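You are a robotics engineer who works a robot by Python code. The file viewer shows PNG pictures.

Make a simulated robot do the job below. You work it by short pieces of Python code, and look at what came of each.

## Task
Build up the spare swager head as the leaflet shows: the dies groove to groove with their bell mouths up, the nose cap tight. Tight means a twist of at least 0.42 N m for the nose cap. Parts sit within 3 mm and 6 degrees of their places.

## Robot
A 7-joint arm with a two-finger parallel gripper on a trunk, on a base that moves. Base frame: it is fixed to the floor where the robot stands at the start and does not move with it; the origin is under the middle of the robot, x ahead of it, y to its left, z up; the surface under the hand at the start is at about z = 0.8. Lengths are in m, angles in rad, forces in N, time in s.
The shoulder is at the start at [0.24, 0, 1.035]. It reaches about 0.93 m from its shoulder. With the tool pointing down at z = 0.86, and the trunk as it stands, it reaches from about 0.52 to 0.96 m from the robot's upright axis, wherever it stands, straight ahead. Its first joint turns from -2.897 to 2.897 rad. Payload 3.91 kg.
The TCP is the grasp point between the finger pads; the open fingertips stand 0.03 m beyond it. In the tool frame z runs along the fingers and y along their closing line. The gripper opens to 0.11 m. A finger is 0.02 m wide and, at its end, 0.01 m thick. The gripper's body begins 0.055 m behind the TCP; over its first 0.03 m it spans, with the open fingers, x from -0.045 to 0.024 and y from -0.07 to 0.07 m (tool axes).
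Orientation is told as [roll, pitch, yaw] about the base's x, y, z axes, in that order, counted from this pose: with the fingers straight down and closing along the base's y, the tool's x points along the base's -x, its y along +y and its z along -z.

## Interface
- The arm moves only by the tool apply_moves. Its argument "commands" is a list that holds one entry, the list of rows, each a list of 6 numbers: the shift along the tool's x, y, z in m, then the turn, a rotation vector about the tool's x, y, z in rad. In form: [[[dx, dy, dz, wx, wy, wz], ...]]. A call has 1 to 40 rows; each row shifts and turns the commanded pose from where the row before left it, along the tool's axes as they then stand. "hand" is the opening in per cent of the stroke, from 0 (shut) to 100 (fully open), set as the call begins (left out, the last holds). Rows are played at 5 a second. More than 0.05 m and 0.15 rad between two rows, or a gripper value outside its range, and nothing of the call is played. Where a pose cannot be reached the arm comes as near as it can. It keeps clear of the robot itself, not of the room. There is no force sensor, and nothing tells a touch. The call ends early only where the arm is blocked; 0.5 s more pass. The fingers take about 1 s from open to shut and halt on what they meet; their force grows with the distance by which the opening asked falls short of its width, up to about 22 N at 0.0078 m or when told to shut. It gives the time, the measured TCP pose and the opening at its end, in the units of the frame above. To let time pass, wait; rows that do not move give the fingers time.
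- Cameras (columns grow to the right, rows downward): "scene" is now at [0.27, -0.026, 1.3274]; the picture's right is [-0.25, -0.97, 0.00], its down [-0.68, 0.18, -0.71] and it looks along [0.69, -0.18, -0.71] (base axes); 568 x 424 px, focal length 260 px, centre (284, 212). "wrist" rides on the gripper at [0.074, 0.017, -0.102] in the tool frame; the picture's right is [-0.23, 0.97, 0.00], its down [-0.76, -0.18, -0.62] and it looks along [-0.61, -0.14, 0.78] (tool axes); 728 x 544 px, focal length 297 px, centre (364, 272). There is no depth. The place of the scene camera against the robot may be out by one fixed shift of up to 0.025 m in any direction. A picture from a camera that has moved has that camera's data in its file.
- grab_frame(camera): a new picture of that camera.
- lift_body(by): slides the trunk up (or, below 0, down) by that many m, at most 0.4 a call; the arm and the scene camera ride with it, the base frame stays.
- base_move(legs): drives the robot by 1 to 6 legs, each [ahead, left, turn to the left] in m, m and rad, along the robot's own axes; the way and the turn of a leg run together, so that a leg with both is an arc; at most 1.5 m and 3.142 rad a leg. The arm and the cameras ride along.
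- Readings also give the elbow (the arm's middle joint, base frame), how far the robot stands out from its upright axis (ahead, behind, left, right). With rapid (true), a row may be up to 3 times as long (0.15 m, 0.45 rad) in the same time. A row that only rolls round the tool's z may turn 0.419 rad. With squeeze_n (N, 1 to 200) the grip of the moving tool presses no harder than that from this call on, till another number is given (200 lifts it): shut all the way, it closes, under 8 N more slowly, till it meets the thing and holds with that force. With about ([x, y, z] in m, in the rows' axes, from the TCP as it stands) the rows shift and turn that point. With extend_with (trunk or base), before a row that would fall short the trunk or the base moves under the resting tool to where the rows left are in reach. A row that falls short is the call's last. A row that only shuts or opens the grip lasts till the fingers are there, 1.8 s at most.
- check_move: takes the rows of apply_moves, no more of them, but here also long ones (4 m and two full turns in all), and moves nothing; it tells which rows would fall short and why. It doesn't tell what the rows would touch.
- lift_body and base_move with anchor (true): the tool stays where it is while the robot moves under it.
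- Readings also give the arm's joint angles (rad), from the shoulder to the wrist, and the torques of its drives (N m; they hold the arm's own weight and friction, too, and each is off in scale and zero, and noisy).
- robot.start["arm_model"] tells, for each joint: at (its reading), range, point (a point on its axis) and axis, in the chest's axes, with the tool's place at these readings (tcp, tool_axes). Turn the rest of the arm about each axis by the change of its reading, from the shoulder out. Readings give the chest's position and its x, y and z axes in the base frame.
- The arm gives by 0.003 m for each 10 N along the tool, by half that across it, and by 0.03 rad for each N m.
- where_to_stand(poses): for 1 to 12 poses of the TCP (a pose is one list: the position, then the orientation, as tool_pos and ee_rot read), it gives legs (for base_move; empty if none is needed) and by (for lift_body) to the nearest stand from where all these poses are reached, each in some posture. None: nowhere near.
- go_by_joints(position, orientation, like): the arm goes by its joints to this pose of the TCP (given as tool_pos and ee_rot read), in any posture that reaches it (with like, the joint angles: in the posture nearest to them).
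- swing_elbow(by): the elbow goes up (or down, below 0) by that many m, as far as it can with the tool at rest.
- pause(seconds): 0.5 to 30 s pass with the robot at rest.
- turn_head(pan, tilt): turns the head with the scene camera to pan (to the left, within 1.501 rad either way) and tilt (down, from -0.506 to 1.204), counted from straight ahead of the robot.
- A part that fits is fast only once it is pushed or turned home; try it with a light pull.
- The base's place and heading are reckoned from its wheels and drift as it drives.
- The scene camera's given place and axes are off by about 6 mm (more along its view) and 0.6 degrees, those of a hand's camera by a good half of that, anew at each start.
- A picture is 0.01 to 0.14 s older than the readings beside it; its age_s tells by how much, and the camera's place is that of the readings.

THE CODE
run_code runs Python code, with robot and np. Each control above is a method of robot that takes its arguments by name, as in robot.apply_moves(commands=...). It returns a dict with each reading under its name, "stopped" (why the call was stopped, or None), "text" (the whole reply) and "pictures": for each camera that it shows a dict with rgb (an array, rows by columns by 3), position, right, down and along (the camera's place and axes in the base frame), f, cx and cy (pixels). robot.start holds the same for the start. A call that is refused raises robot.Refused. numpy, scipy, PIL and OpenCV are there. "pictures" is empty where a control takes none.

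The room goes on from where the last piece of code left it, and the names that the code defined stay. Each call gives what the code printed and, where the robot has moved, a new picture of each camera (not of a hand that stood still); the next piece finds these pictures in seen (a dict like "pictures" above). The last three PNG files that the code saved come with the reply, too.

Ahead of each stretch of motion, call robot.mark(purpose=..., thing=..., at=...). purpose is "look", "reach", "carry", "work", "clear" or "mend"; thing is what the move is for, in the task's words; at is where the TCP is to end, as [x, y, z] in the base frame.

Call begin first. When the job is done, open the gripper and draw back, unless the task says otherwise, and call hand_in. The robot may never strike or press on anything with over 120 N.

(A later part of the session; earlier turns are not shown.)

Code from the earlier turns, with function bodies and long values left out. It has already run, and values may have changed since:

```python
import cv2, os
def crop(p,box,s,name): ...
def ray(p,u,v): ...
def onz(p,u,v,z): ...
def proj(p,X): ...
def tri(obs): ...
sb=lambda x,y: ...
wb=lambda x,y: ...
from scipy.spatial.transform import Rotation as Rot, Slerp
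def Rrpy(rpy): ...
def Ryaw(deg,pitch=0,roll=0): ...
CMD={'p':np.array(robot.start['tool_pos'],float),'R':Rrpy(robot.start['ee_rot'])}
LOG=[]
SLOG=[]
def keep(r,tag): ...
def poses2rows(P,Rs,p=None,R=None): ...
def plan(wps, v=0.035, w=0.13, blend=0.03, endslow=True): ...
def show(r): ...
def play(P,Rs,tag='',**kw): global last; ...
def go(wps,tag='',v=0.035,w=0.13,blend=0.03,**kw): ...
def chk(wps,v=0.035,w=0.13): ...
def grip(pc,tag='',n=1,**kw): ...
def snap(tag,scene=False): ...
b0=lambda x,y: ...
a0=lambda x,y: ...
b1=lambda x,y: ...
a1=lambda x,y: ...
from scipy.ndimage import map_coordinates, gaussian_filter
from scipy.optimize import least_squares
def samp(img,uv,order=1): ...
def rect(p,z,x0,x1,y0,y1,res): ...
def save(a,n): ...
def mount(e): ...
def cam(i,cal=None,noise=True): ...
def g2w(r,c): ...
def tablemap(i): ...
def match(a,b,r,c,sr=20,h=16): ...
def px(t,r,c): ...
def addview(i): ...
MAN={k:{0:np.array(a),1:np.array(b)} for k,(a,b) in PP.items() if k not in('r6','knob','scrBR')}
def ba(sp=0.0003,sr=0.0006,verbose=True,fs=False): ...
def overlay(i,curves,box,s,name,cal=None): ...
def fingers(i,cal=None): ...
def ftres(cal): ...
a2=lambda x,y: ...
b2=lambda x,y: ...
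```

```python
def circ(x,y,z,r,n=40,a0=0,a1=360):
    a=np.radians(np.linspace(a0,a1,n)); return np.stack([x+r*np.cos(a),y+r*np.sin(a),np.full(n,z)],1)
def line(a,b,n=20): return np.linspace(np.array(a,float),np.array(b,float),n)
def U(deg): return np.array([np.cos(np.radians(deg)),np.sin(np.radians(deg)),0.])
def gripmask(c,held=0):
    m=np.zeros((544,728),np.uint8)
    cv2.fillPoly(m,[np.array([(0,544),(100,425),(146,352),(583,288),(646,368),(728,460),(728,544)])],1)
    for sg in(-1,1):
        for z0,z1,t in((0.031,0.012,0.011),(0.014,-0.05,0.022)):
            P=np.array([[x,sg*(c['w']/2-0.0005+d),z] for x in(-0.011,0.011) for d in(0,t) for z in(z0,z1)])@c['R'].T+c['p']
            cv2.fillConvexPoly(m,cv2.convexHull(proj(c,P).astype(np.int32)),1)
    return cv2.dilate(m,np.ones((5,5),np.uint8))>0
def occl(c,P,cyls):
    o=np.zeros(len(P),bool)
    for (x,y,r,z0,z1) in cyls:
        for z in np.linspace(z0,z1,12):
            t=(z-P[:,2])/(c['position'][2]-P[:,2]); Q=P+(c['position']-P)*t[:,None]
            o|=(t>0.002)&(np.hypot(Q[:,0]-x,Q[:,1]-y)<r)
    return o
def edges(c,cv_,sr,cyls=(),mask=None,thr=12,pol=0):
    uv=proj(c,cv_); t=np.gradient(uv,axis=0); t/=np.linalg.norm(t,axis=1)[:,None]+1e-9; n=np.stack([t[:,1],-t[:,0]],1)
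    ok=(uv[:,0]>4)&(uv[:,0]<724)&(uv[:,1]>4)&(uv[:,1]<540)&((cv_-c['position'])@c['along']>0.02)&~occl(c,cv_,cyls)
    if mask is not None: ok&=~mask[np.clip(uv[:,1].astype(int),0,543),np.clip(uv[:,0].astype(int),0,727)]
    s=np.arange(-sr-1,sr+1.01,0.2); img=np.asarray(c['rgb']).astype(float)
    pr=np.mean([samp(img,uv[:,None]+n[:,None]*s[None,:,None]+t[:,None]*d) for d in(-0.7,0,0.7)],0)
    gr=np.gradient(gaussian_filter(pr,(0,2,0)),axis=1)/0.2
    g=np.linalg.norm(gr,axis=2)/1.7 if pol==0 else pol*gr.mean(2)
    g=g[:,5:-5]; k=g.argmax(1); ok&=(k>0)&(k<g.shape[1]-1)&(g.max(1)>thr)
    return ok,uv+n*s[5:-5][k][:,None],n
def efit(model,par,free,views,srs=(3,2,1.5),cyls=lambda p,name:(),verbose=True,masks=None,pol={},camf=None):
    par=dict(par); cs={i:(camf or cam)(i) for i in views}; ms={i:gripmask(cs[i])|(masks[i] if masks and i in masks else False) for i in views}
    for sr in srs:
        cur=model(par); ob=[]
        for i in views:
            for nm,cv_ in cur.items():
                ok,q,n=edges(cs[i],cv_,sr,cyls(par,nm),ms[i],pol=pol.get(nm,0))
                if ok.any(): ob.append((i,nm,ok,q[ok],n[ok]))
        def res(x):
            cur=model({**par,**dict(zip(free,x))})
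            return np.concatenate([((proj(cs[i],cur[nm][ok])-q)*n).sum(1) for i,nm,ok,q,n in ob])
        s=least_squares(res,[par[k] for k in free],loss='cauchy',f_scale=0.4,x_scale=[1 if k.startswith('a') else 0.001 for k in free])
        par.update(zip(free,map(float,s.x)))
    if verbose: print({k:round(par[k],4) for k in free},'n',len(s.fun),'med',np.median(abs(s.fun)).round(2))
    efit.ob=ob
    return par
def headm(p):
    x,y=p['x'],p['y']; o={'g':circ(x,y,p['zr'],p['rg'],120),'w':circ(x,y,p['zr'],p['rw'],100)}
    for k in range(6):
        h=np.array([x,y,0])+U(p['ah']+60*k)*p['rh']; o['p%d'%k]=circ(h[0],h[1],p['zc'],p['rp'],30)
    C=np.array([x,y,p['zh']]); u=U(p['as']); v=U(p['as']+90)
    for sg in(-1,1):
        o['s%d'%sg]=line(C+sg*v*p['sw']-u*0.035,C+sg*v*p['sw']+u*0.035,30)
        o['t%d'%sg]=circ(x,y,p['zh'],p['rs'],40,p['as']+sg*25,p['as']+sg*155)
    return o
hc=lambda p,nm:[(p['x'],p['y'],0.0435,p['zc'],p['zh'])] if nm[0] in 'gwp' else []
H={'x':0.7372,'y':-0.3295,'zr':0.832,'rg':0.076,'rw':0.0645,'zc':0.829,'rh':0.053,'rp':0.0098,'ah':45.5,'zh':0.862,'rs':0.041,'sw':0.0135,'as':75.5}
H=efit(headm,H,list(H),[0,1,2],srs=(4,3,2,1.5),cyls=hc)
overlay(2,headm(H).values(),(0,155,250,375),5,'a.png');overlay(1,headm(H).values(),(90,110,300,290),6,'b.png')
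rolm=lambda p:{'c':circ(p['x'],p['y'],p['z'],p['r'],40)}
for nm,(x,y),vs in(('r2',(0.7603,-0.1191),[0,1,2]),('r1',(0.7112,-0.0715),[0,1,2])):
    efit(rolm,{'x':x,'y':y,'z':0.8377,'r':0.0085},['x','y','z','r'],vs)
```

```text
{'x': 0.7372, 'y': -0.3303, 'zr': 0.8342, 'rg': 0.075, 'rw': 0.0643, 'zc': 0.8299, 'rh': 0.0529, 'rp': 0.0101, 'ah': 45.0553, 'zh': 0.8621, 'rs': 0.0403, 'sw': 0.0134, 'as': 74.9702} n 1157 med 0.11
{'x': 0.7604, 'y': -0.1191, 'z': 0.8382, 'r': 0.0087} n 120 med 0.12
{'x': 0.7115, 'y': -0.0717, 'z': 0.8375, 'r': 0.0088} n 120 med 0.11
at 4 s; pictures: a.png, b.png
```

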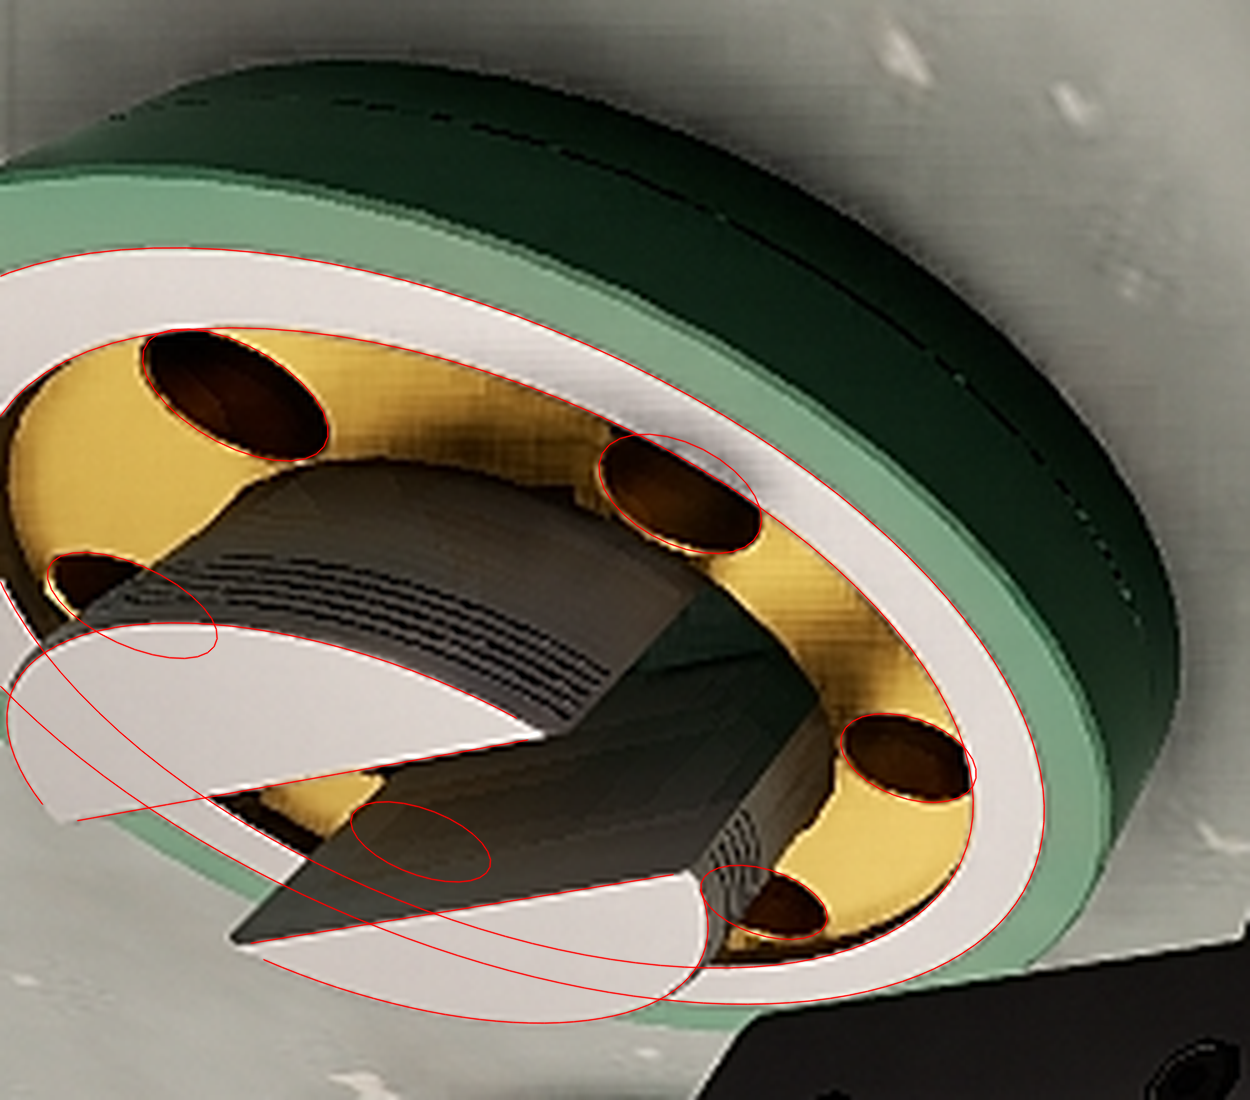

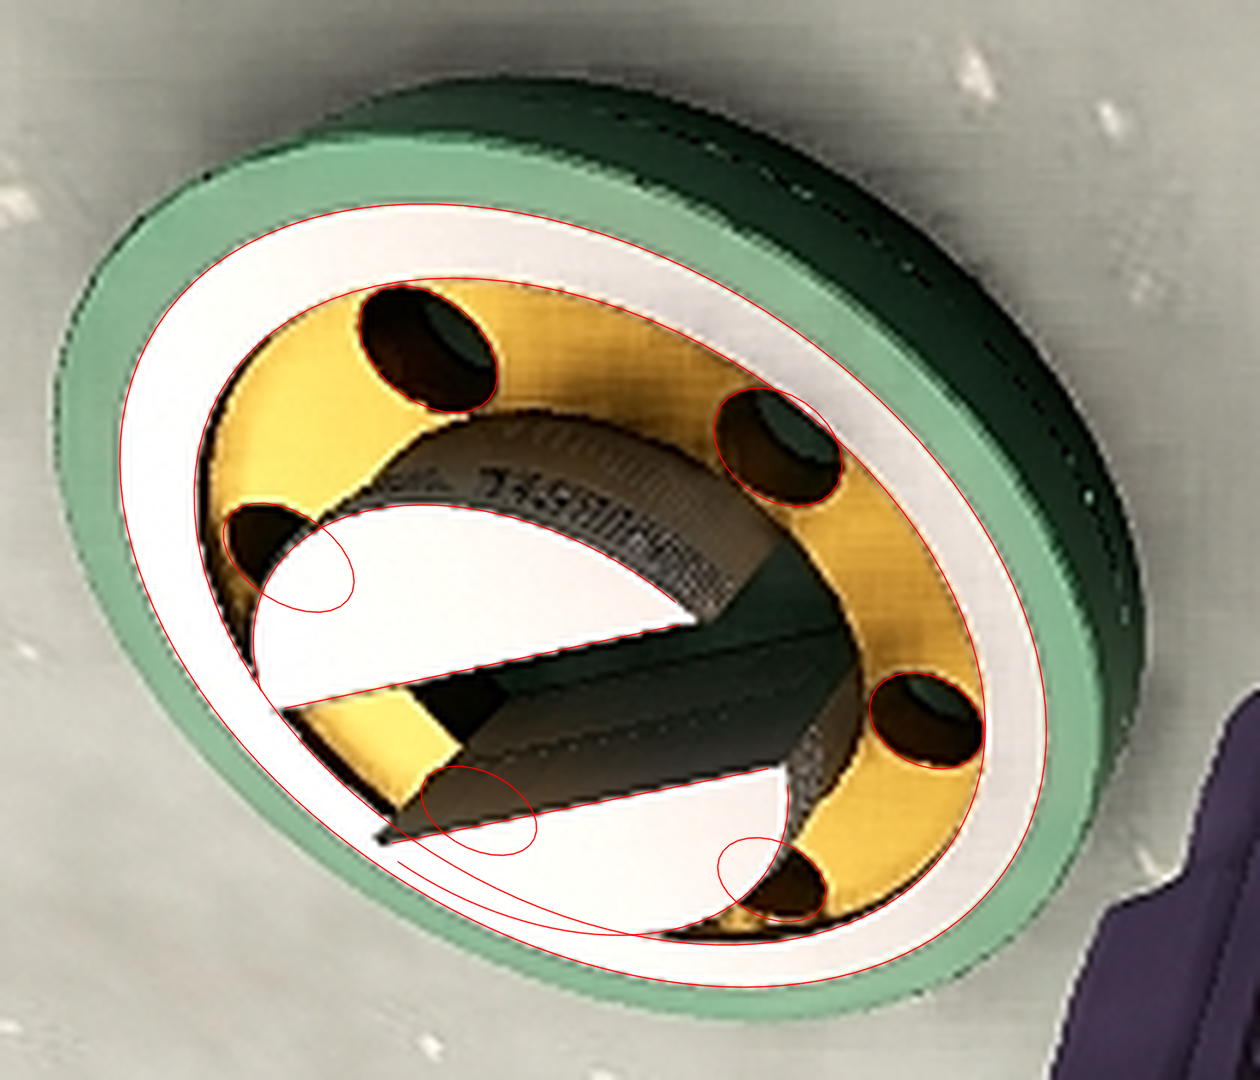

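```python
def hole(k): return np.array([H['x'],H['y'],0])+U(H['ah']+60*k)*H['rh']
ims=[]
for i,k in((1,2),(1,1),(1,0)):
    h=hole(k); uv=proj(cam(i),h+[0,0,0.825]); box=(int(uv[0])-18,int(uv[1])-18,int(uv[0])+18,int(uv[1])+18)
    ims.append(overlay(i,[circ(h[0],h[1],z,0.0101) for z in(0.83,0.814,0.806)],box,12,'a.png'))
save(np.hstack(ims),'a.png')
overlay(2,[circ(H['x'],H['y'],z,0.042,80) for z in(0.83,0.85)]+[circ(H['x'],H['y'],0.798,0.085,80)]+[line([*(np.array([H['x'],H['y'],0])+U(165)*sg*0.013+U(75)*t*0.04)[:2],z],[*(np.array([H['x'],H['y'],0])+U(165)*sg*0.013+U(75)*t*0.04)[:2],0.862]) for sg in(-1,1) for t in(-1,1) for z in(0.808,)],(0,155,250,375),5,'b.png')
for nm,(x,y),vs in(('r2',(0.7604,-0.1191),[2]),):
    p=efit(lambda p:{'c':circ(p['x'],p['y'],p['z'],0.009,20,110,210)},{'x':x,'y':y,'z':0.808},['z'],vs)
overlay(2,[circ(0.7604,-0.1191,z,0.009) for z in(0.808,0.838)],(340,160,400,230),12,'c.png');
```

```text
{'z': 0.8063} n 18 med 0.12
at 4 s; pictures: a.png, b.png, c.png
```

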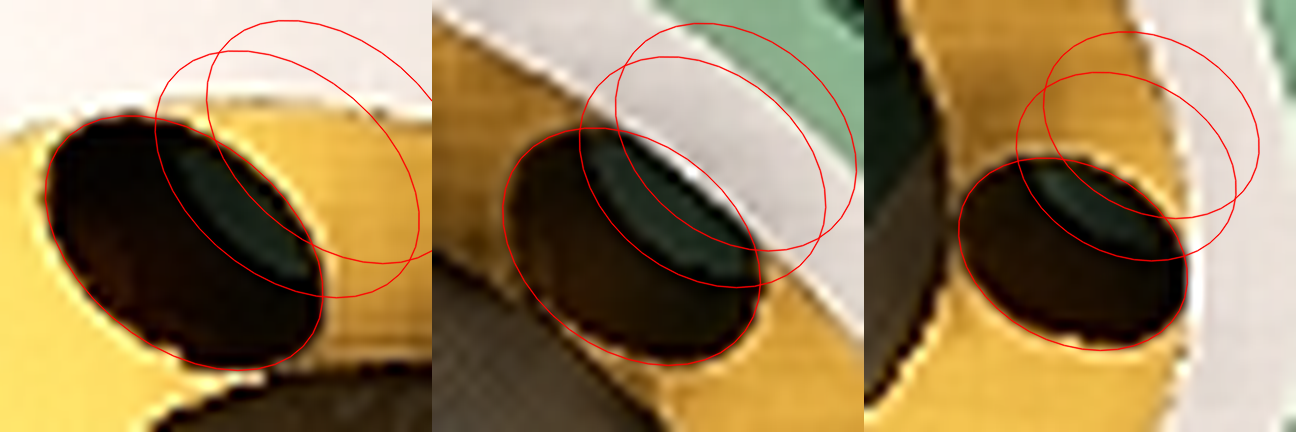

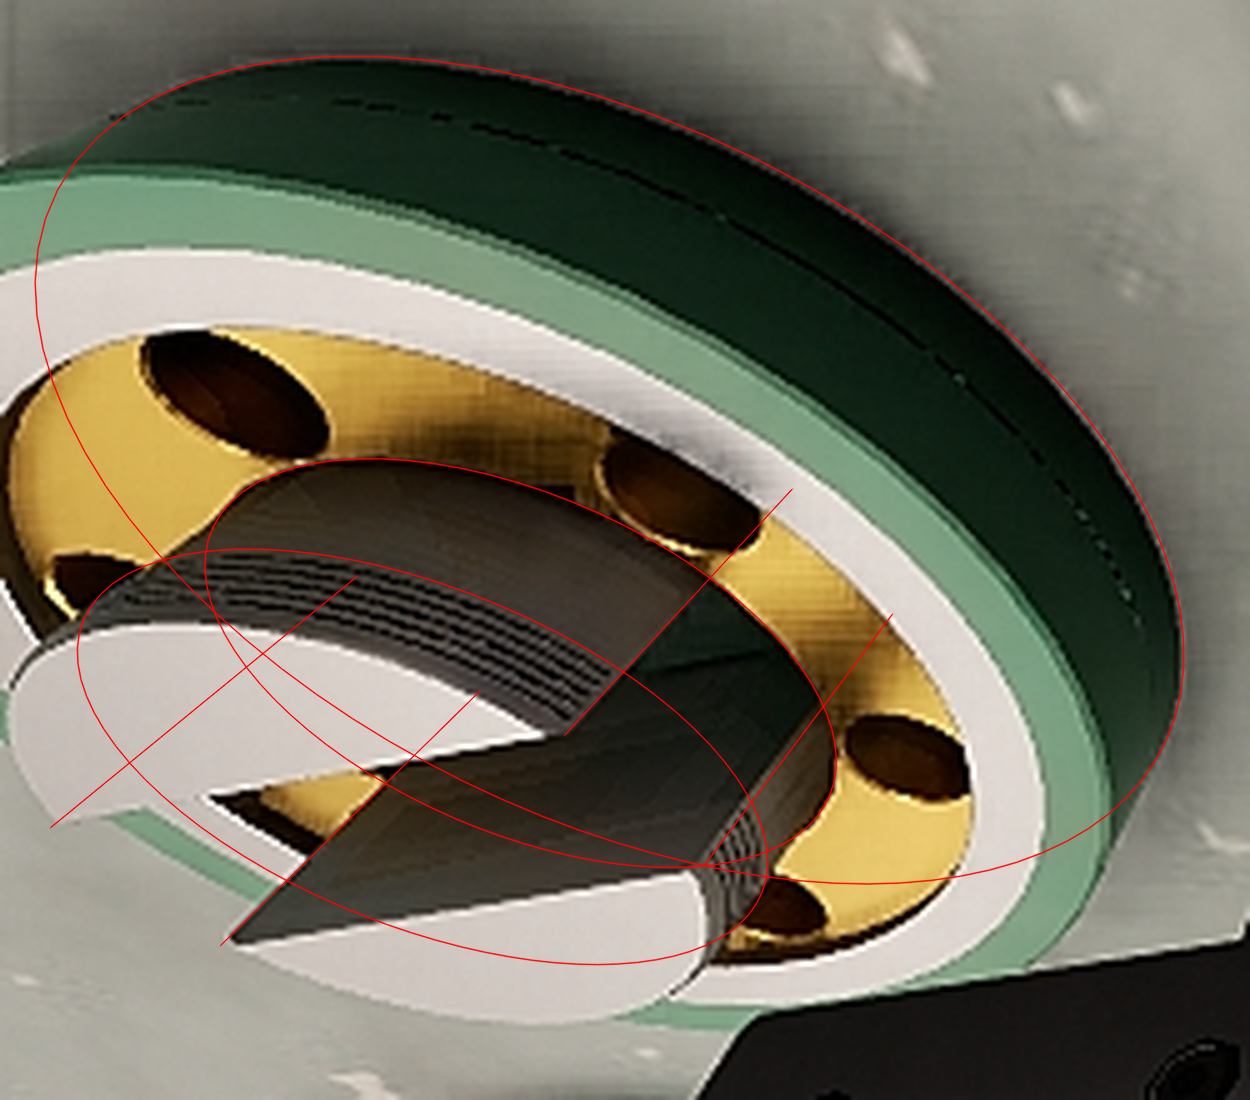

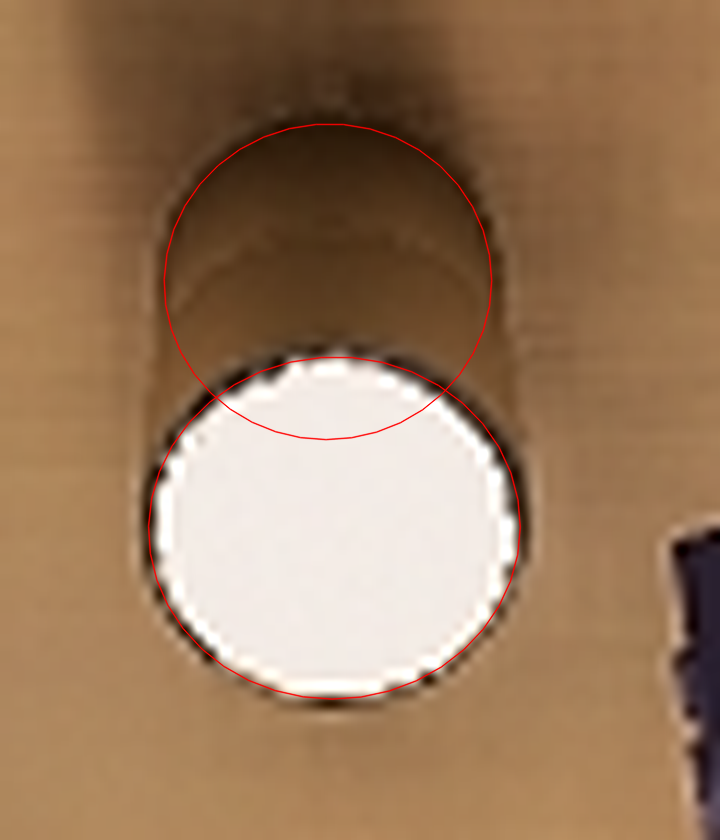

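```python
def true(i=-1): c=cam(i); return c['p'],c['R']
print(true()[0],CMD['p'])
ERR=true()[0]-CMD['p']
Rg=Ryaw(-14)
tgt=np.array([0.7604,-0.1191,0.859])+0.0015*Rg[:,0]
robot.mark(purpose='reach',thing='first roller',at=list(tgt))
go([(tgt-ERR,Rg)],'g1')
grip(0,'g1c')
snap('g1c')
crop(LOG[-1],(300,170,440,310),7,'a.png')
```

```text
[ 0.7616 -0.1204  0.8944] [ 0.7605 -0.1193  0.895 ]
t 4.7 pos [0.7584, -0.1172, 0.8586] rot [ -0.06   0.   -14.21] w 0.0356 stop None | err mm [ 0.6  0.4 -1. ] deg [-0.06  0.01 -0.21]
   q [-0.62, 1.635, 1.562, 1.682, 1.504, 1.573, 2.325] tq [0.21, 15.75, -10.53, -0.45, 0.12, -0.09, 0.04] elbow [0.5534, 0.1795, 1.061]
t 5.6 pos [0.7584, -0.1173, 0.8585] rot [ -0.06   0.   -14.21] w 0.0 stop None | err mm [ 0.6  0.3 -1.1] deg [-0.06  0.01 -0.21]
   q [-0.62, 1.635, 1.562, 1.682, 1.506, 1.573, 2.325] tq [0.02, 15.91, -10.8, -0.72, 0.05, 0.02, 0.03] elbow [0.5534, 0.1795, 1.061]
at 6 s; pictures: scene, wrist, a.png
```

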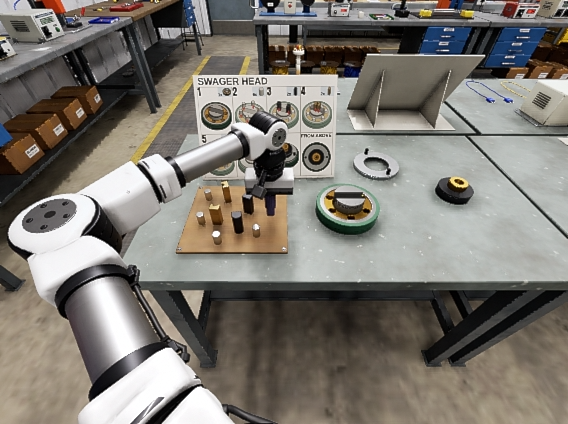

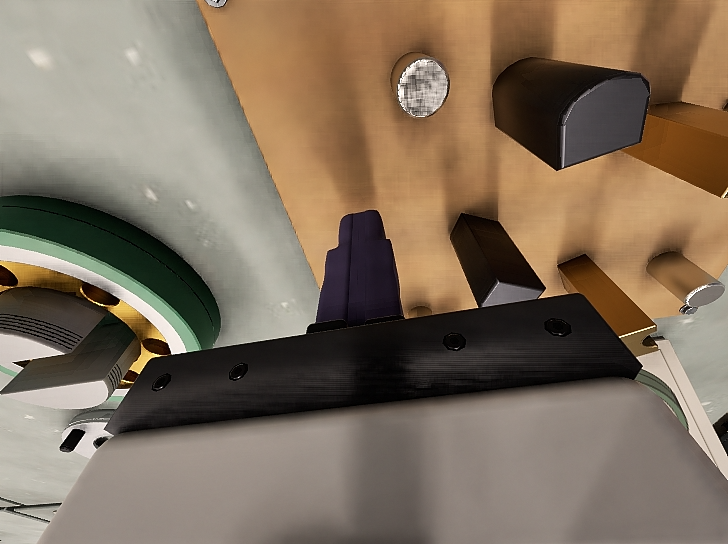

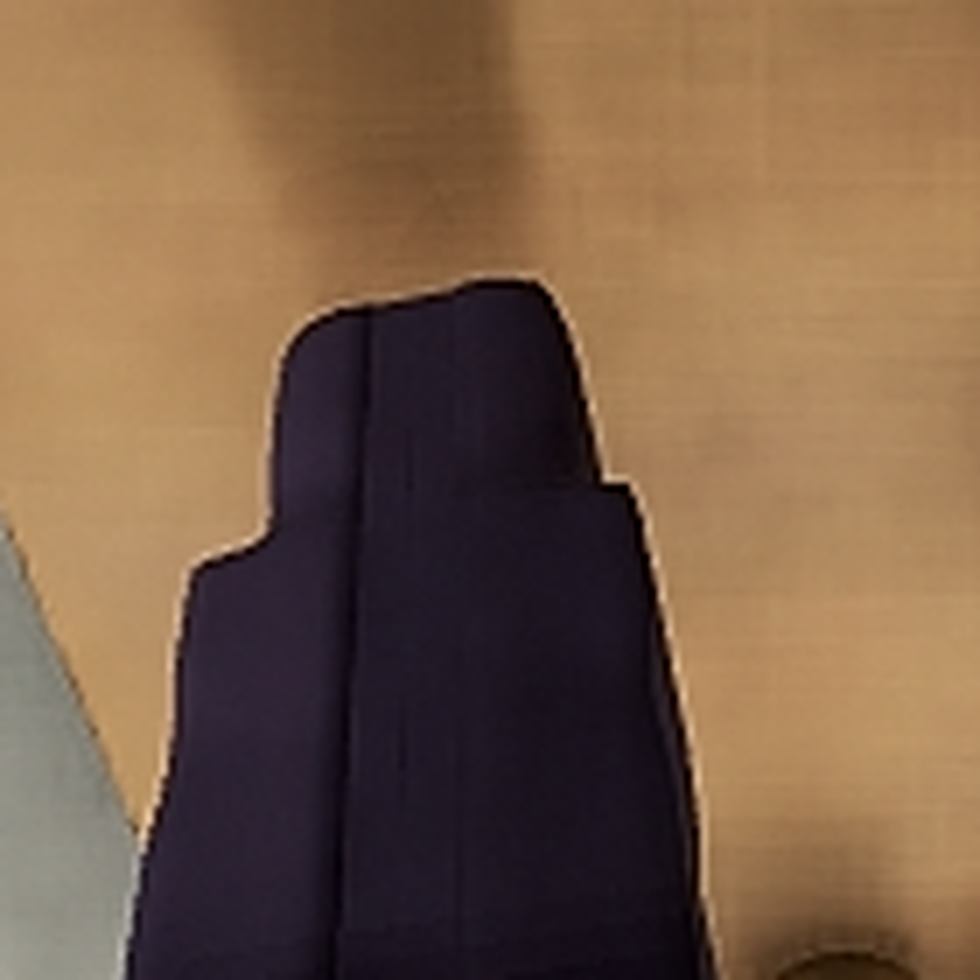

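```python
s=robot.grab_frame(camera='scene')['pictures']['scene']
crop(s,(200,160,330,265),9,'a.png')
overlay(len(LOG)-1,[circ(0.7604,-0.1191,z,0.0095) for z in(0.808,0.838)]+[circ(0.873,-0.103,z,0.0095) for z in(0.808,0.838)]+fingers(len(LOG)-1),(250,150,500,350),5,'b.png');
crop(s,(0,130,568,424),2.4,'c.png')
print(last['text'])
```

```text
time_s: 5.6
tool_pos: [0.7584, -0.1173, 0.8585]
ee_rot: [-0.001, 0.0, -0.248]
grip_width: 0.0
joint angles: [-0.62, 1.635, 1.562, 1.682, 1.506, 1.573, 2.325]
joint torques: [0.02, 15.91, -10.8, -0.72, 0.05, 0.02, 0.03]
elbow: [0.5534, 0.1795, 1.061]
joints allow a turn about the tool's z of: [0.524, -5.411]
trunk travel left (down, up): [-0.55, 0.132]
robot x, y, heading: [0.0, 0.0002, 0.001]
stands out: [0.808, 0.34, 0.34, 0.34]
chest position: [0.1391, 0.0, 1.0352]
chest axes: [[1.0, 0.0, 0.0], [0.0, 1.0, 0.0], [0.0, 0.0, 1.0]]
head pan, tilt: [-0.255, 0.784]
at 6 s; pictures: a.png, b.png, c.png
```

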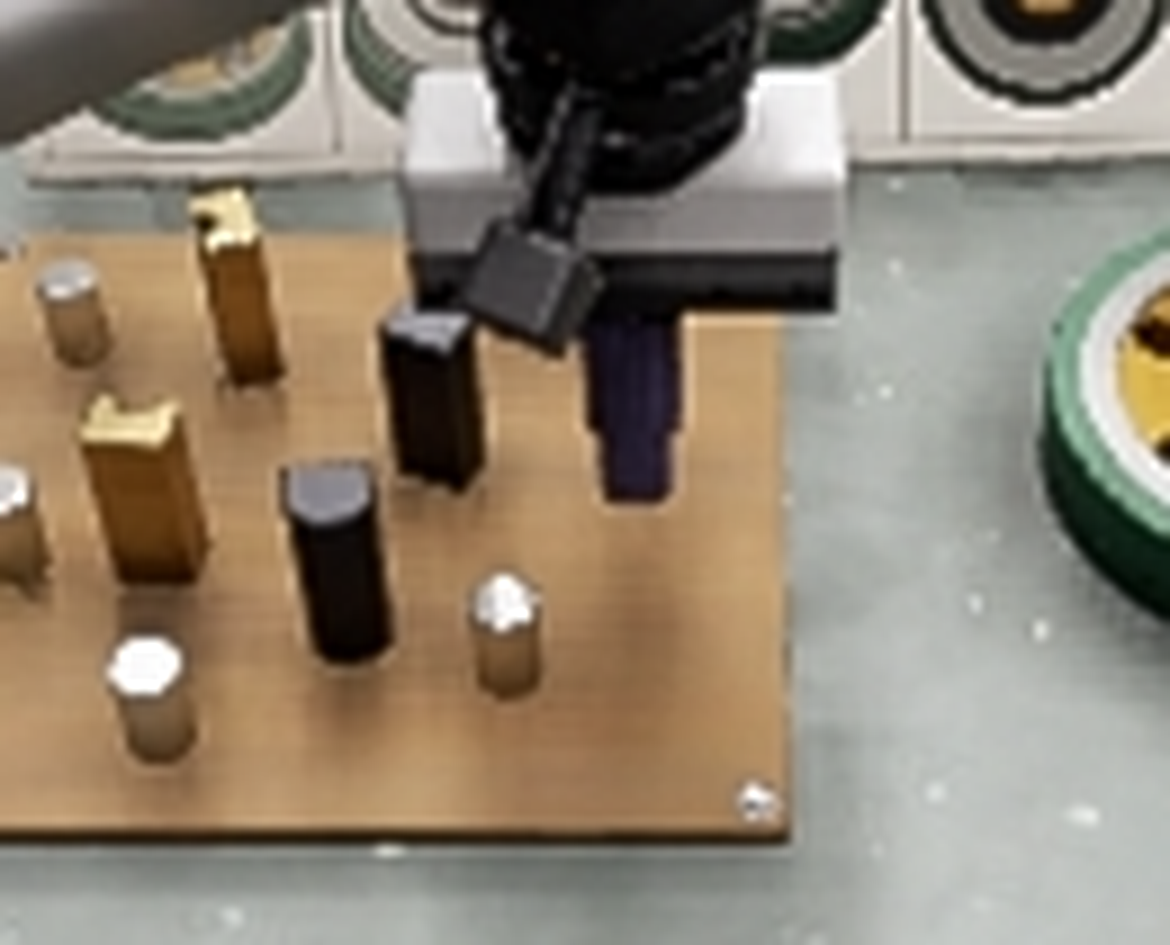

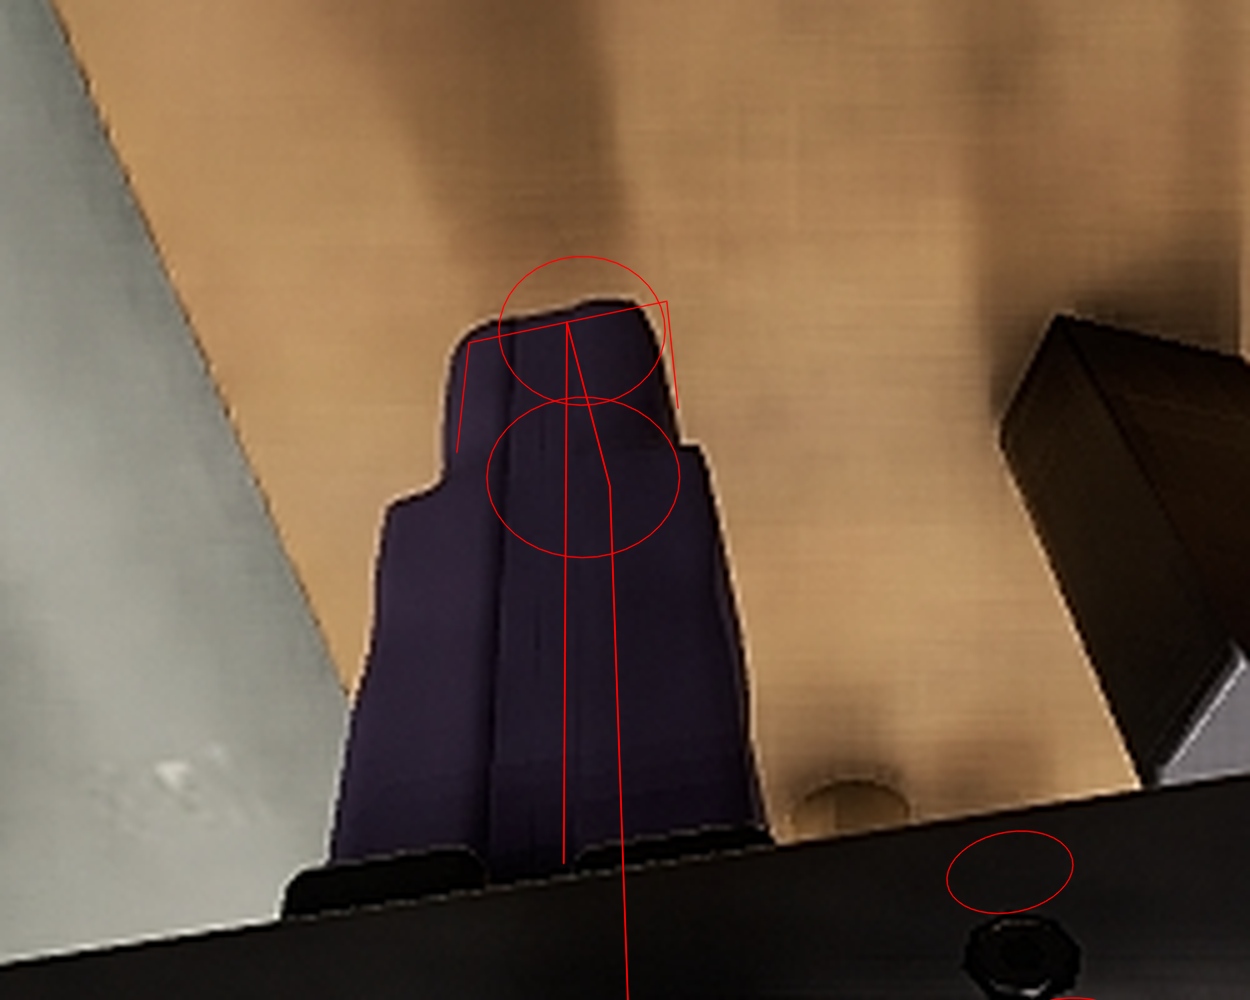

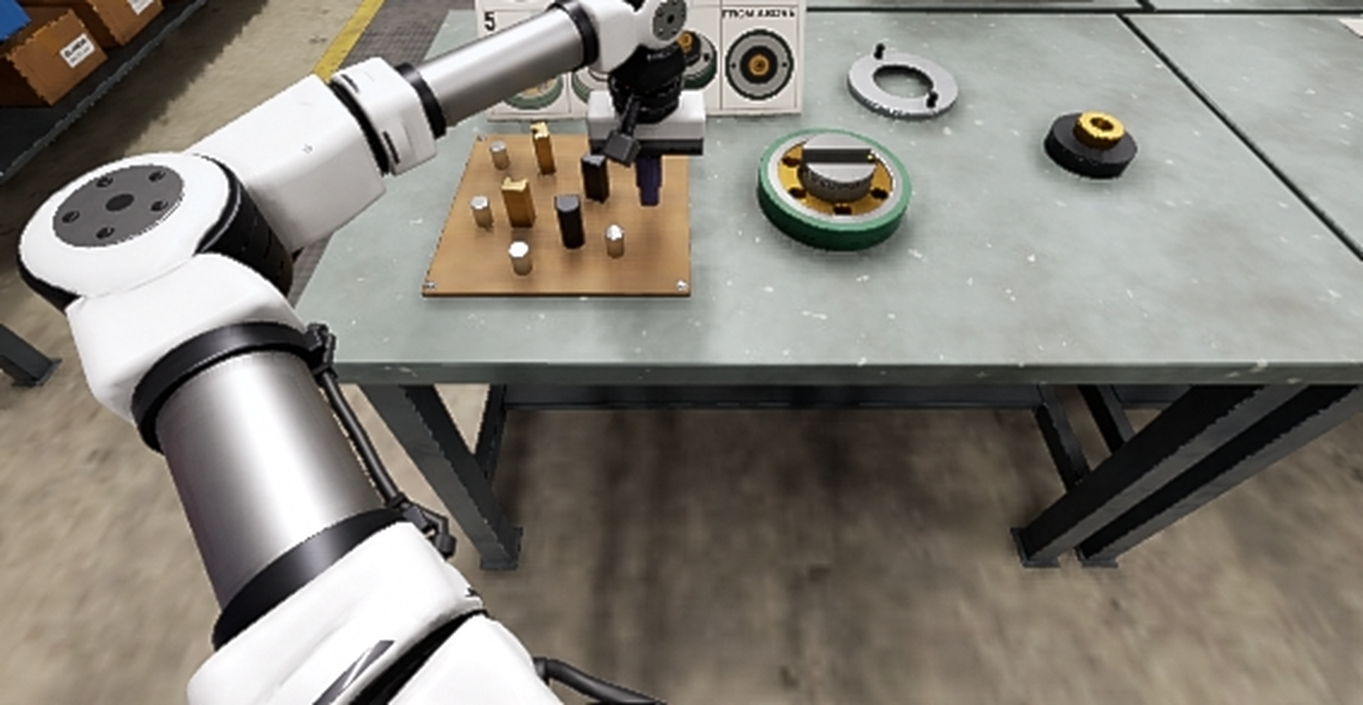

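```python
i3=len(LOG)-1
print('foot near edge',onz(cam(i3),420.5,306.5,0.808))
print('r4 top from view0',onz(cam(0),*b0(381,1010),0.838),'foot',onz(cam(0),*b0(374,926),0.808))
for nm,uv in(('r3',b0(845,296)),('r6',b0(887,925)),('r5',b0(998,594))): print(nm,onz(cam(0),*uv,0.838))
save(np.vstack([np.hstack([rect(cam(i),0.808,0.63,1.0,-0.3,0.1,0.0007) for i in ii]) for ii in((0,1),(2,i3))]),'a.png')
crop(LOG[i3],(0,0,728,460),1.9,'b.png')
```

```text
foot near edge [ 0.8433 -0.1174  0.808 ]
r4 top from view0 [ 0.8755 -0.1039  0.838 ] foot [ 0.8671 -0.1022  0.808 ]
r3 [0.7131 0.0247 0.838 ]
r6 [0.8791 0.0342 0.838 ]
r5 [0.7895 0.0595 0.838 ]
at 6 s; pictures: a.png, b.png
```

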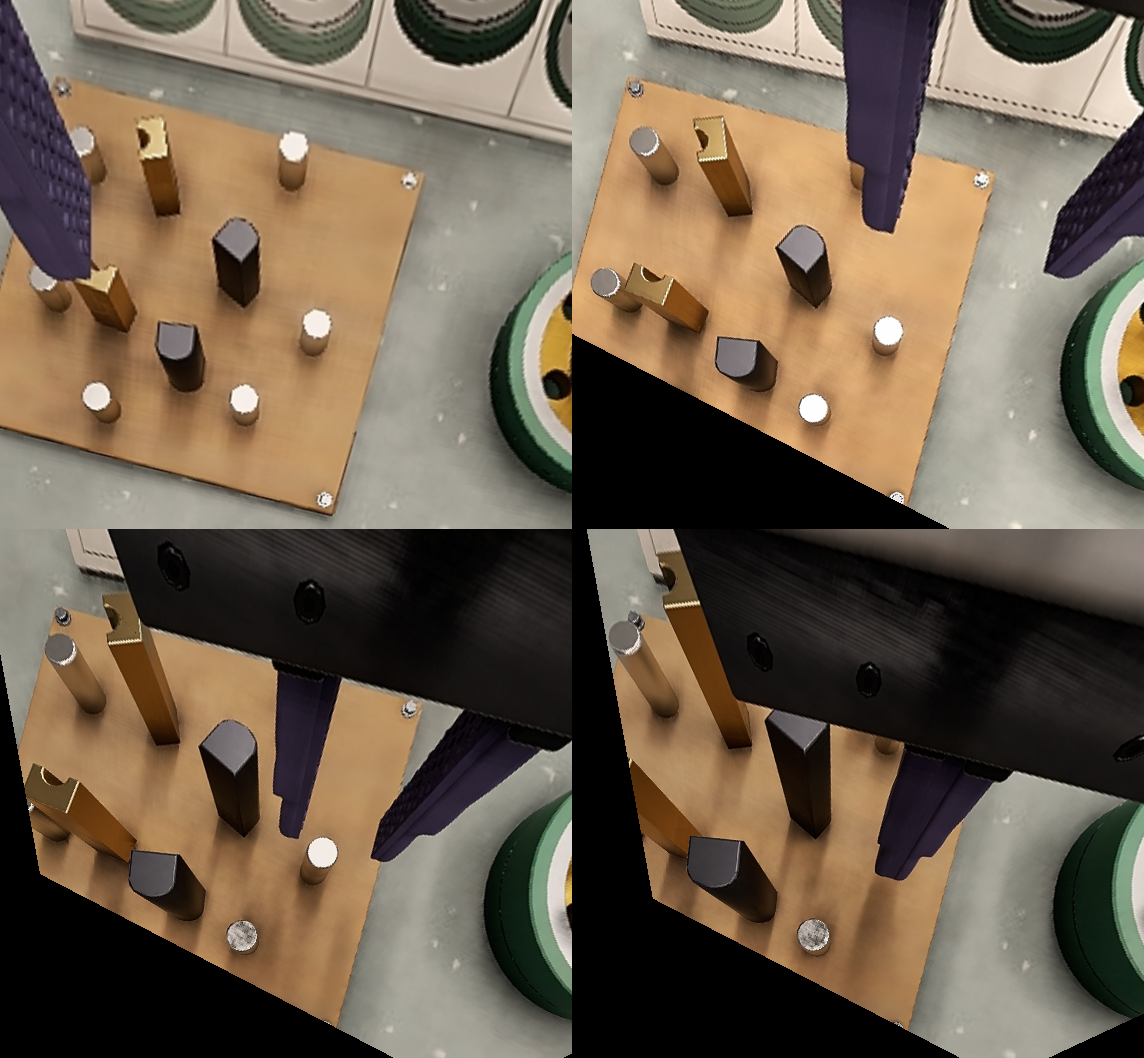

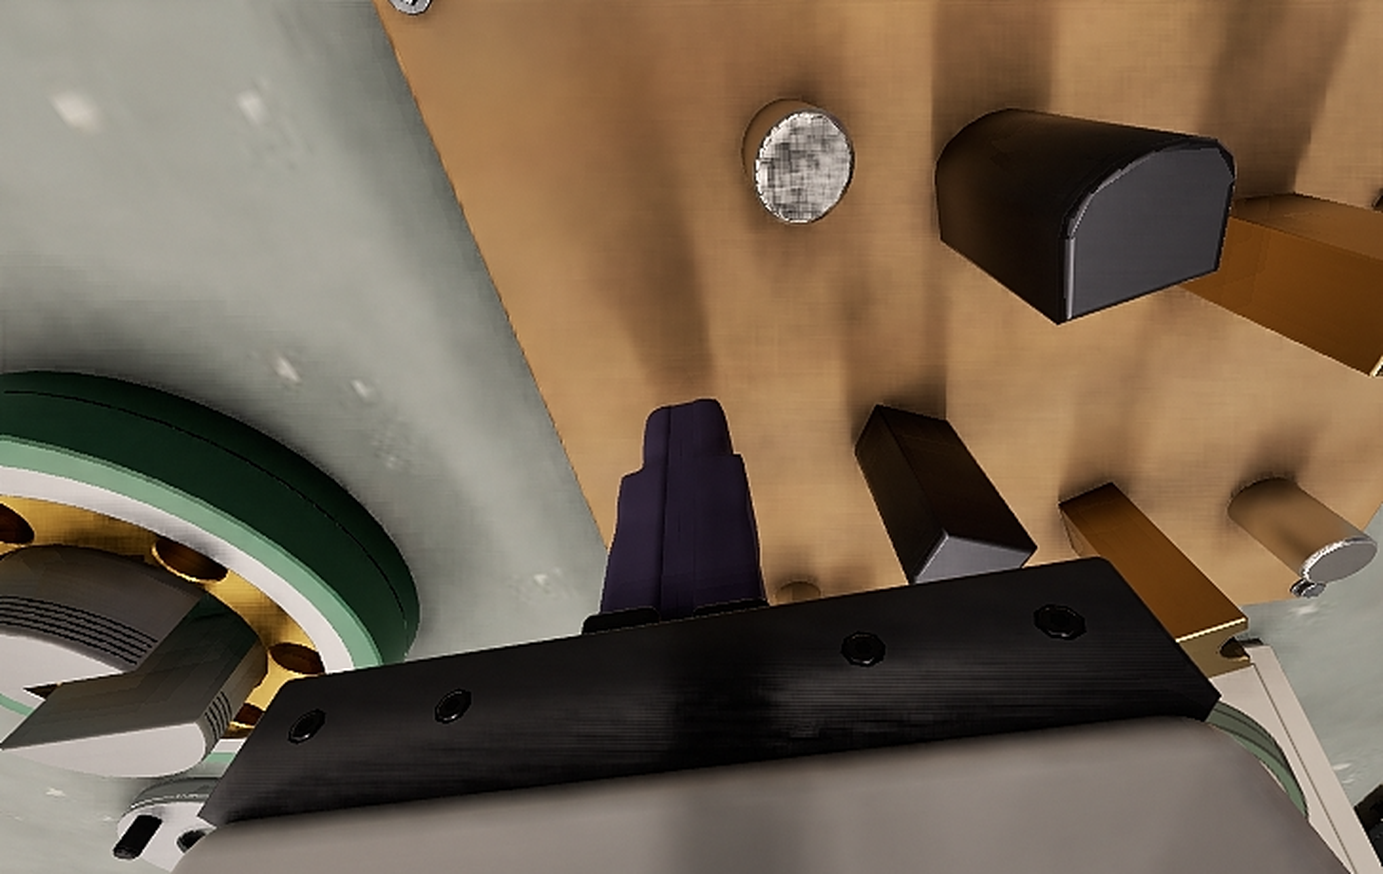

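```python
def tool_ray(i,u,v):
    c=cam(i); o,d=ray(c,u,v); return c['R'].T@(o-c['p']),c['R'].T@d
for i,uv in((0,(208.3,274.3)),(0,(533.3,212)),(1,(274.4,261.4)),(1,(449.2,228.2)),(3,(327.6,251.4)),(3,(390.3,239.3))):
    o,d=tool_ray(i,*uv); X=o+d*(0.01-o[0])/d[0]; print(i,LOG[i]['w'],X,abs(X[1])-LOG[i]['w']/2)
def toolrect(i,x=0.01,res=0.00012,yr=0.08):
    c=cam(i); Z,Y=np.meshgrid(np.arange(-0.01,0.04,res),np.arange(-yr,yr,res),indexing='ij')
    P=np.stack([np.full_like(Z,x),Y,Z],-1)@c['R'].T+c['p']; im=samp(np.asarray(c['rgb']).astype(float),proj(c,P),3)
    im=255*(np.clip(im,0,255)/255)**0.55
    for y in(0,c['w']/2,-c['w']/2): im[::3,int((y+yr)/res)]=(255,0,0)
    im[int(0.04/res),::3]=(255,0,0)
    return im
save(np.vstack([toolrect(i) for i in(0,1,2,3)]),'a.png')
```

```text
0 0.11 [ 0.01   -0.0691  0.0011] 0.01408501322704276
0 0.11 [0.01   0.0684 0.    ] 0.013387351803061213
1 0.0465 [ 0.01   -0.0372  0.0008] 0.01399543032641623
1 0.0465 [ 0.01    0.037  -0.0001] 0.013742251370813204
3 0.0 [ 0.01   -0.0158  0.0035] 0.015756416568815698
3 0.0 [0.01   0.0116 0.0034] 0.011603008631994321
at 6 s; pictures: a.png
```

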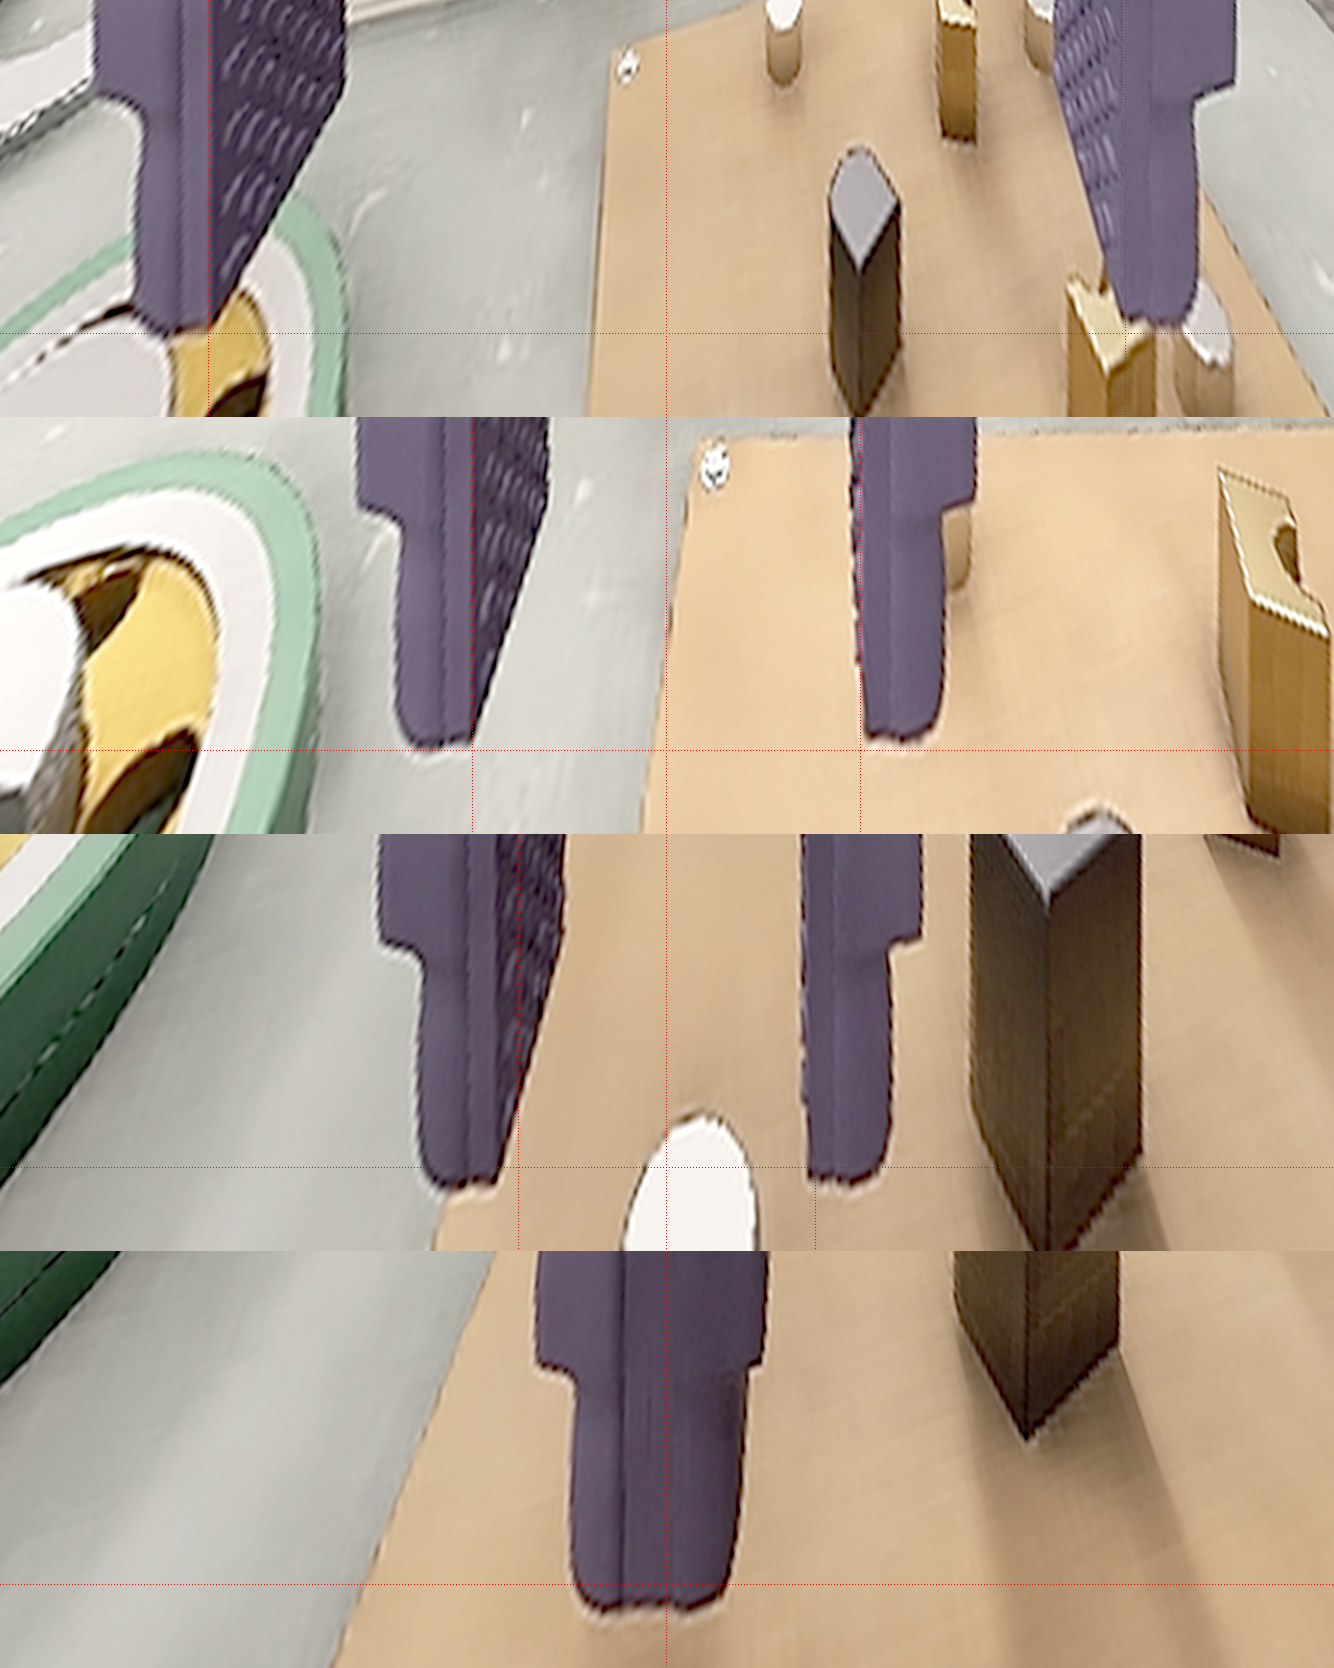

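```python
for i,e in enumerate(LOG):
    t,C=mount(e); print(i,e['tag'],e['p'],e['position'],t,np.degrees(Rot.from_matrix(C@mount(LOG[0])[1].T).as_rotvec()))
print(seen['wrist']['position'])
r=robot.grab_frame(camera='wrist'); print(r.keys()); print(r['text']); print({k:v for k,v in r['pictures']['wrist'].items() if k!='rgb'})
save(np.vstack([np.asarray(LOG[i]['rgb'])[190:400,130:660] for i in range(4)]),'a.png')
```

```text
0 start [ 0.6577 -0.1034  1.1454] [ 0.5852 -0.0854  1.2461] [ 0.0726  0.018  -0.1006] [-0.  0.  0.]
1 in1 [ 0.7547 -0.136   1.009 ] [ 0.6889 -0.1006  1.1098] [ 0.0725  0.0181 -0.1008] [0.0041 0.0217 0.0596]
2 pre1 [ 0.7615 -0.1203  0.8946] [ 0.6932 -0.0862  0.996 ] [ 0.0746  0.0162 -0.1014] [-0.1306 -0.0799 -0.0478]
3 g1c [ 0.7584 -0.1173  0.8585] [ 0.6904 -0.0831  0.9589] [ 0.0743  0.0164 -0.1004] [ 0.0846 -0.0049 -0.008 ]
[ 0.6904 -0.0831  0.9589]
dict_keys(['stopped', 'text', 'taken', 'pictures'])
taken
{'position': array([ 0.6904, -0.0831,  0.9589]), 'right': array([ 0.4586,  0.8887, -0.0016]), 'down': array([ 0.6952, -0.3577,  0.6236]), 'along': array([ 0.5535, -0.2871, -0.7818]), 'f': 297.3, 'cx': 364.0, 'cy': 272.0, 'age_s': 0.085}
at 6 s; pictures: a.png
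```

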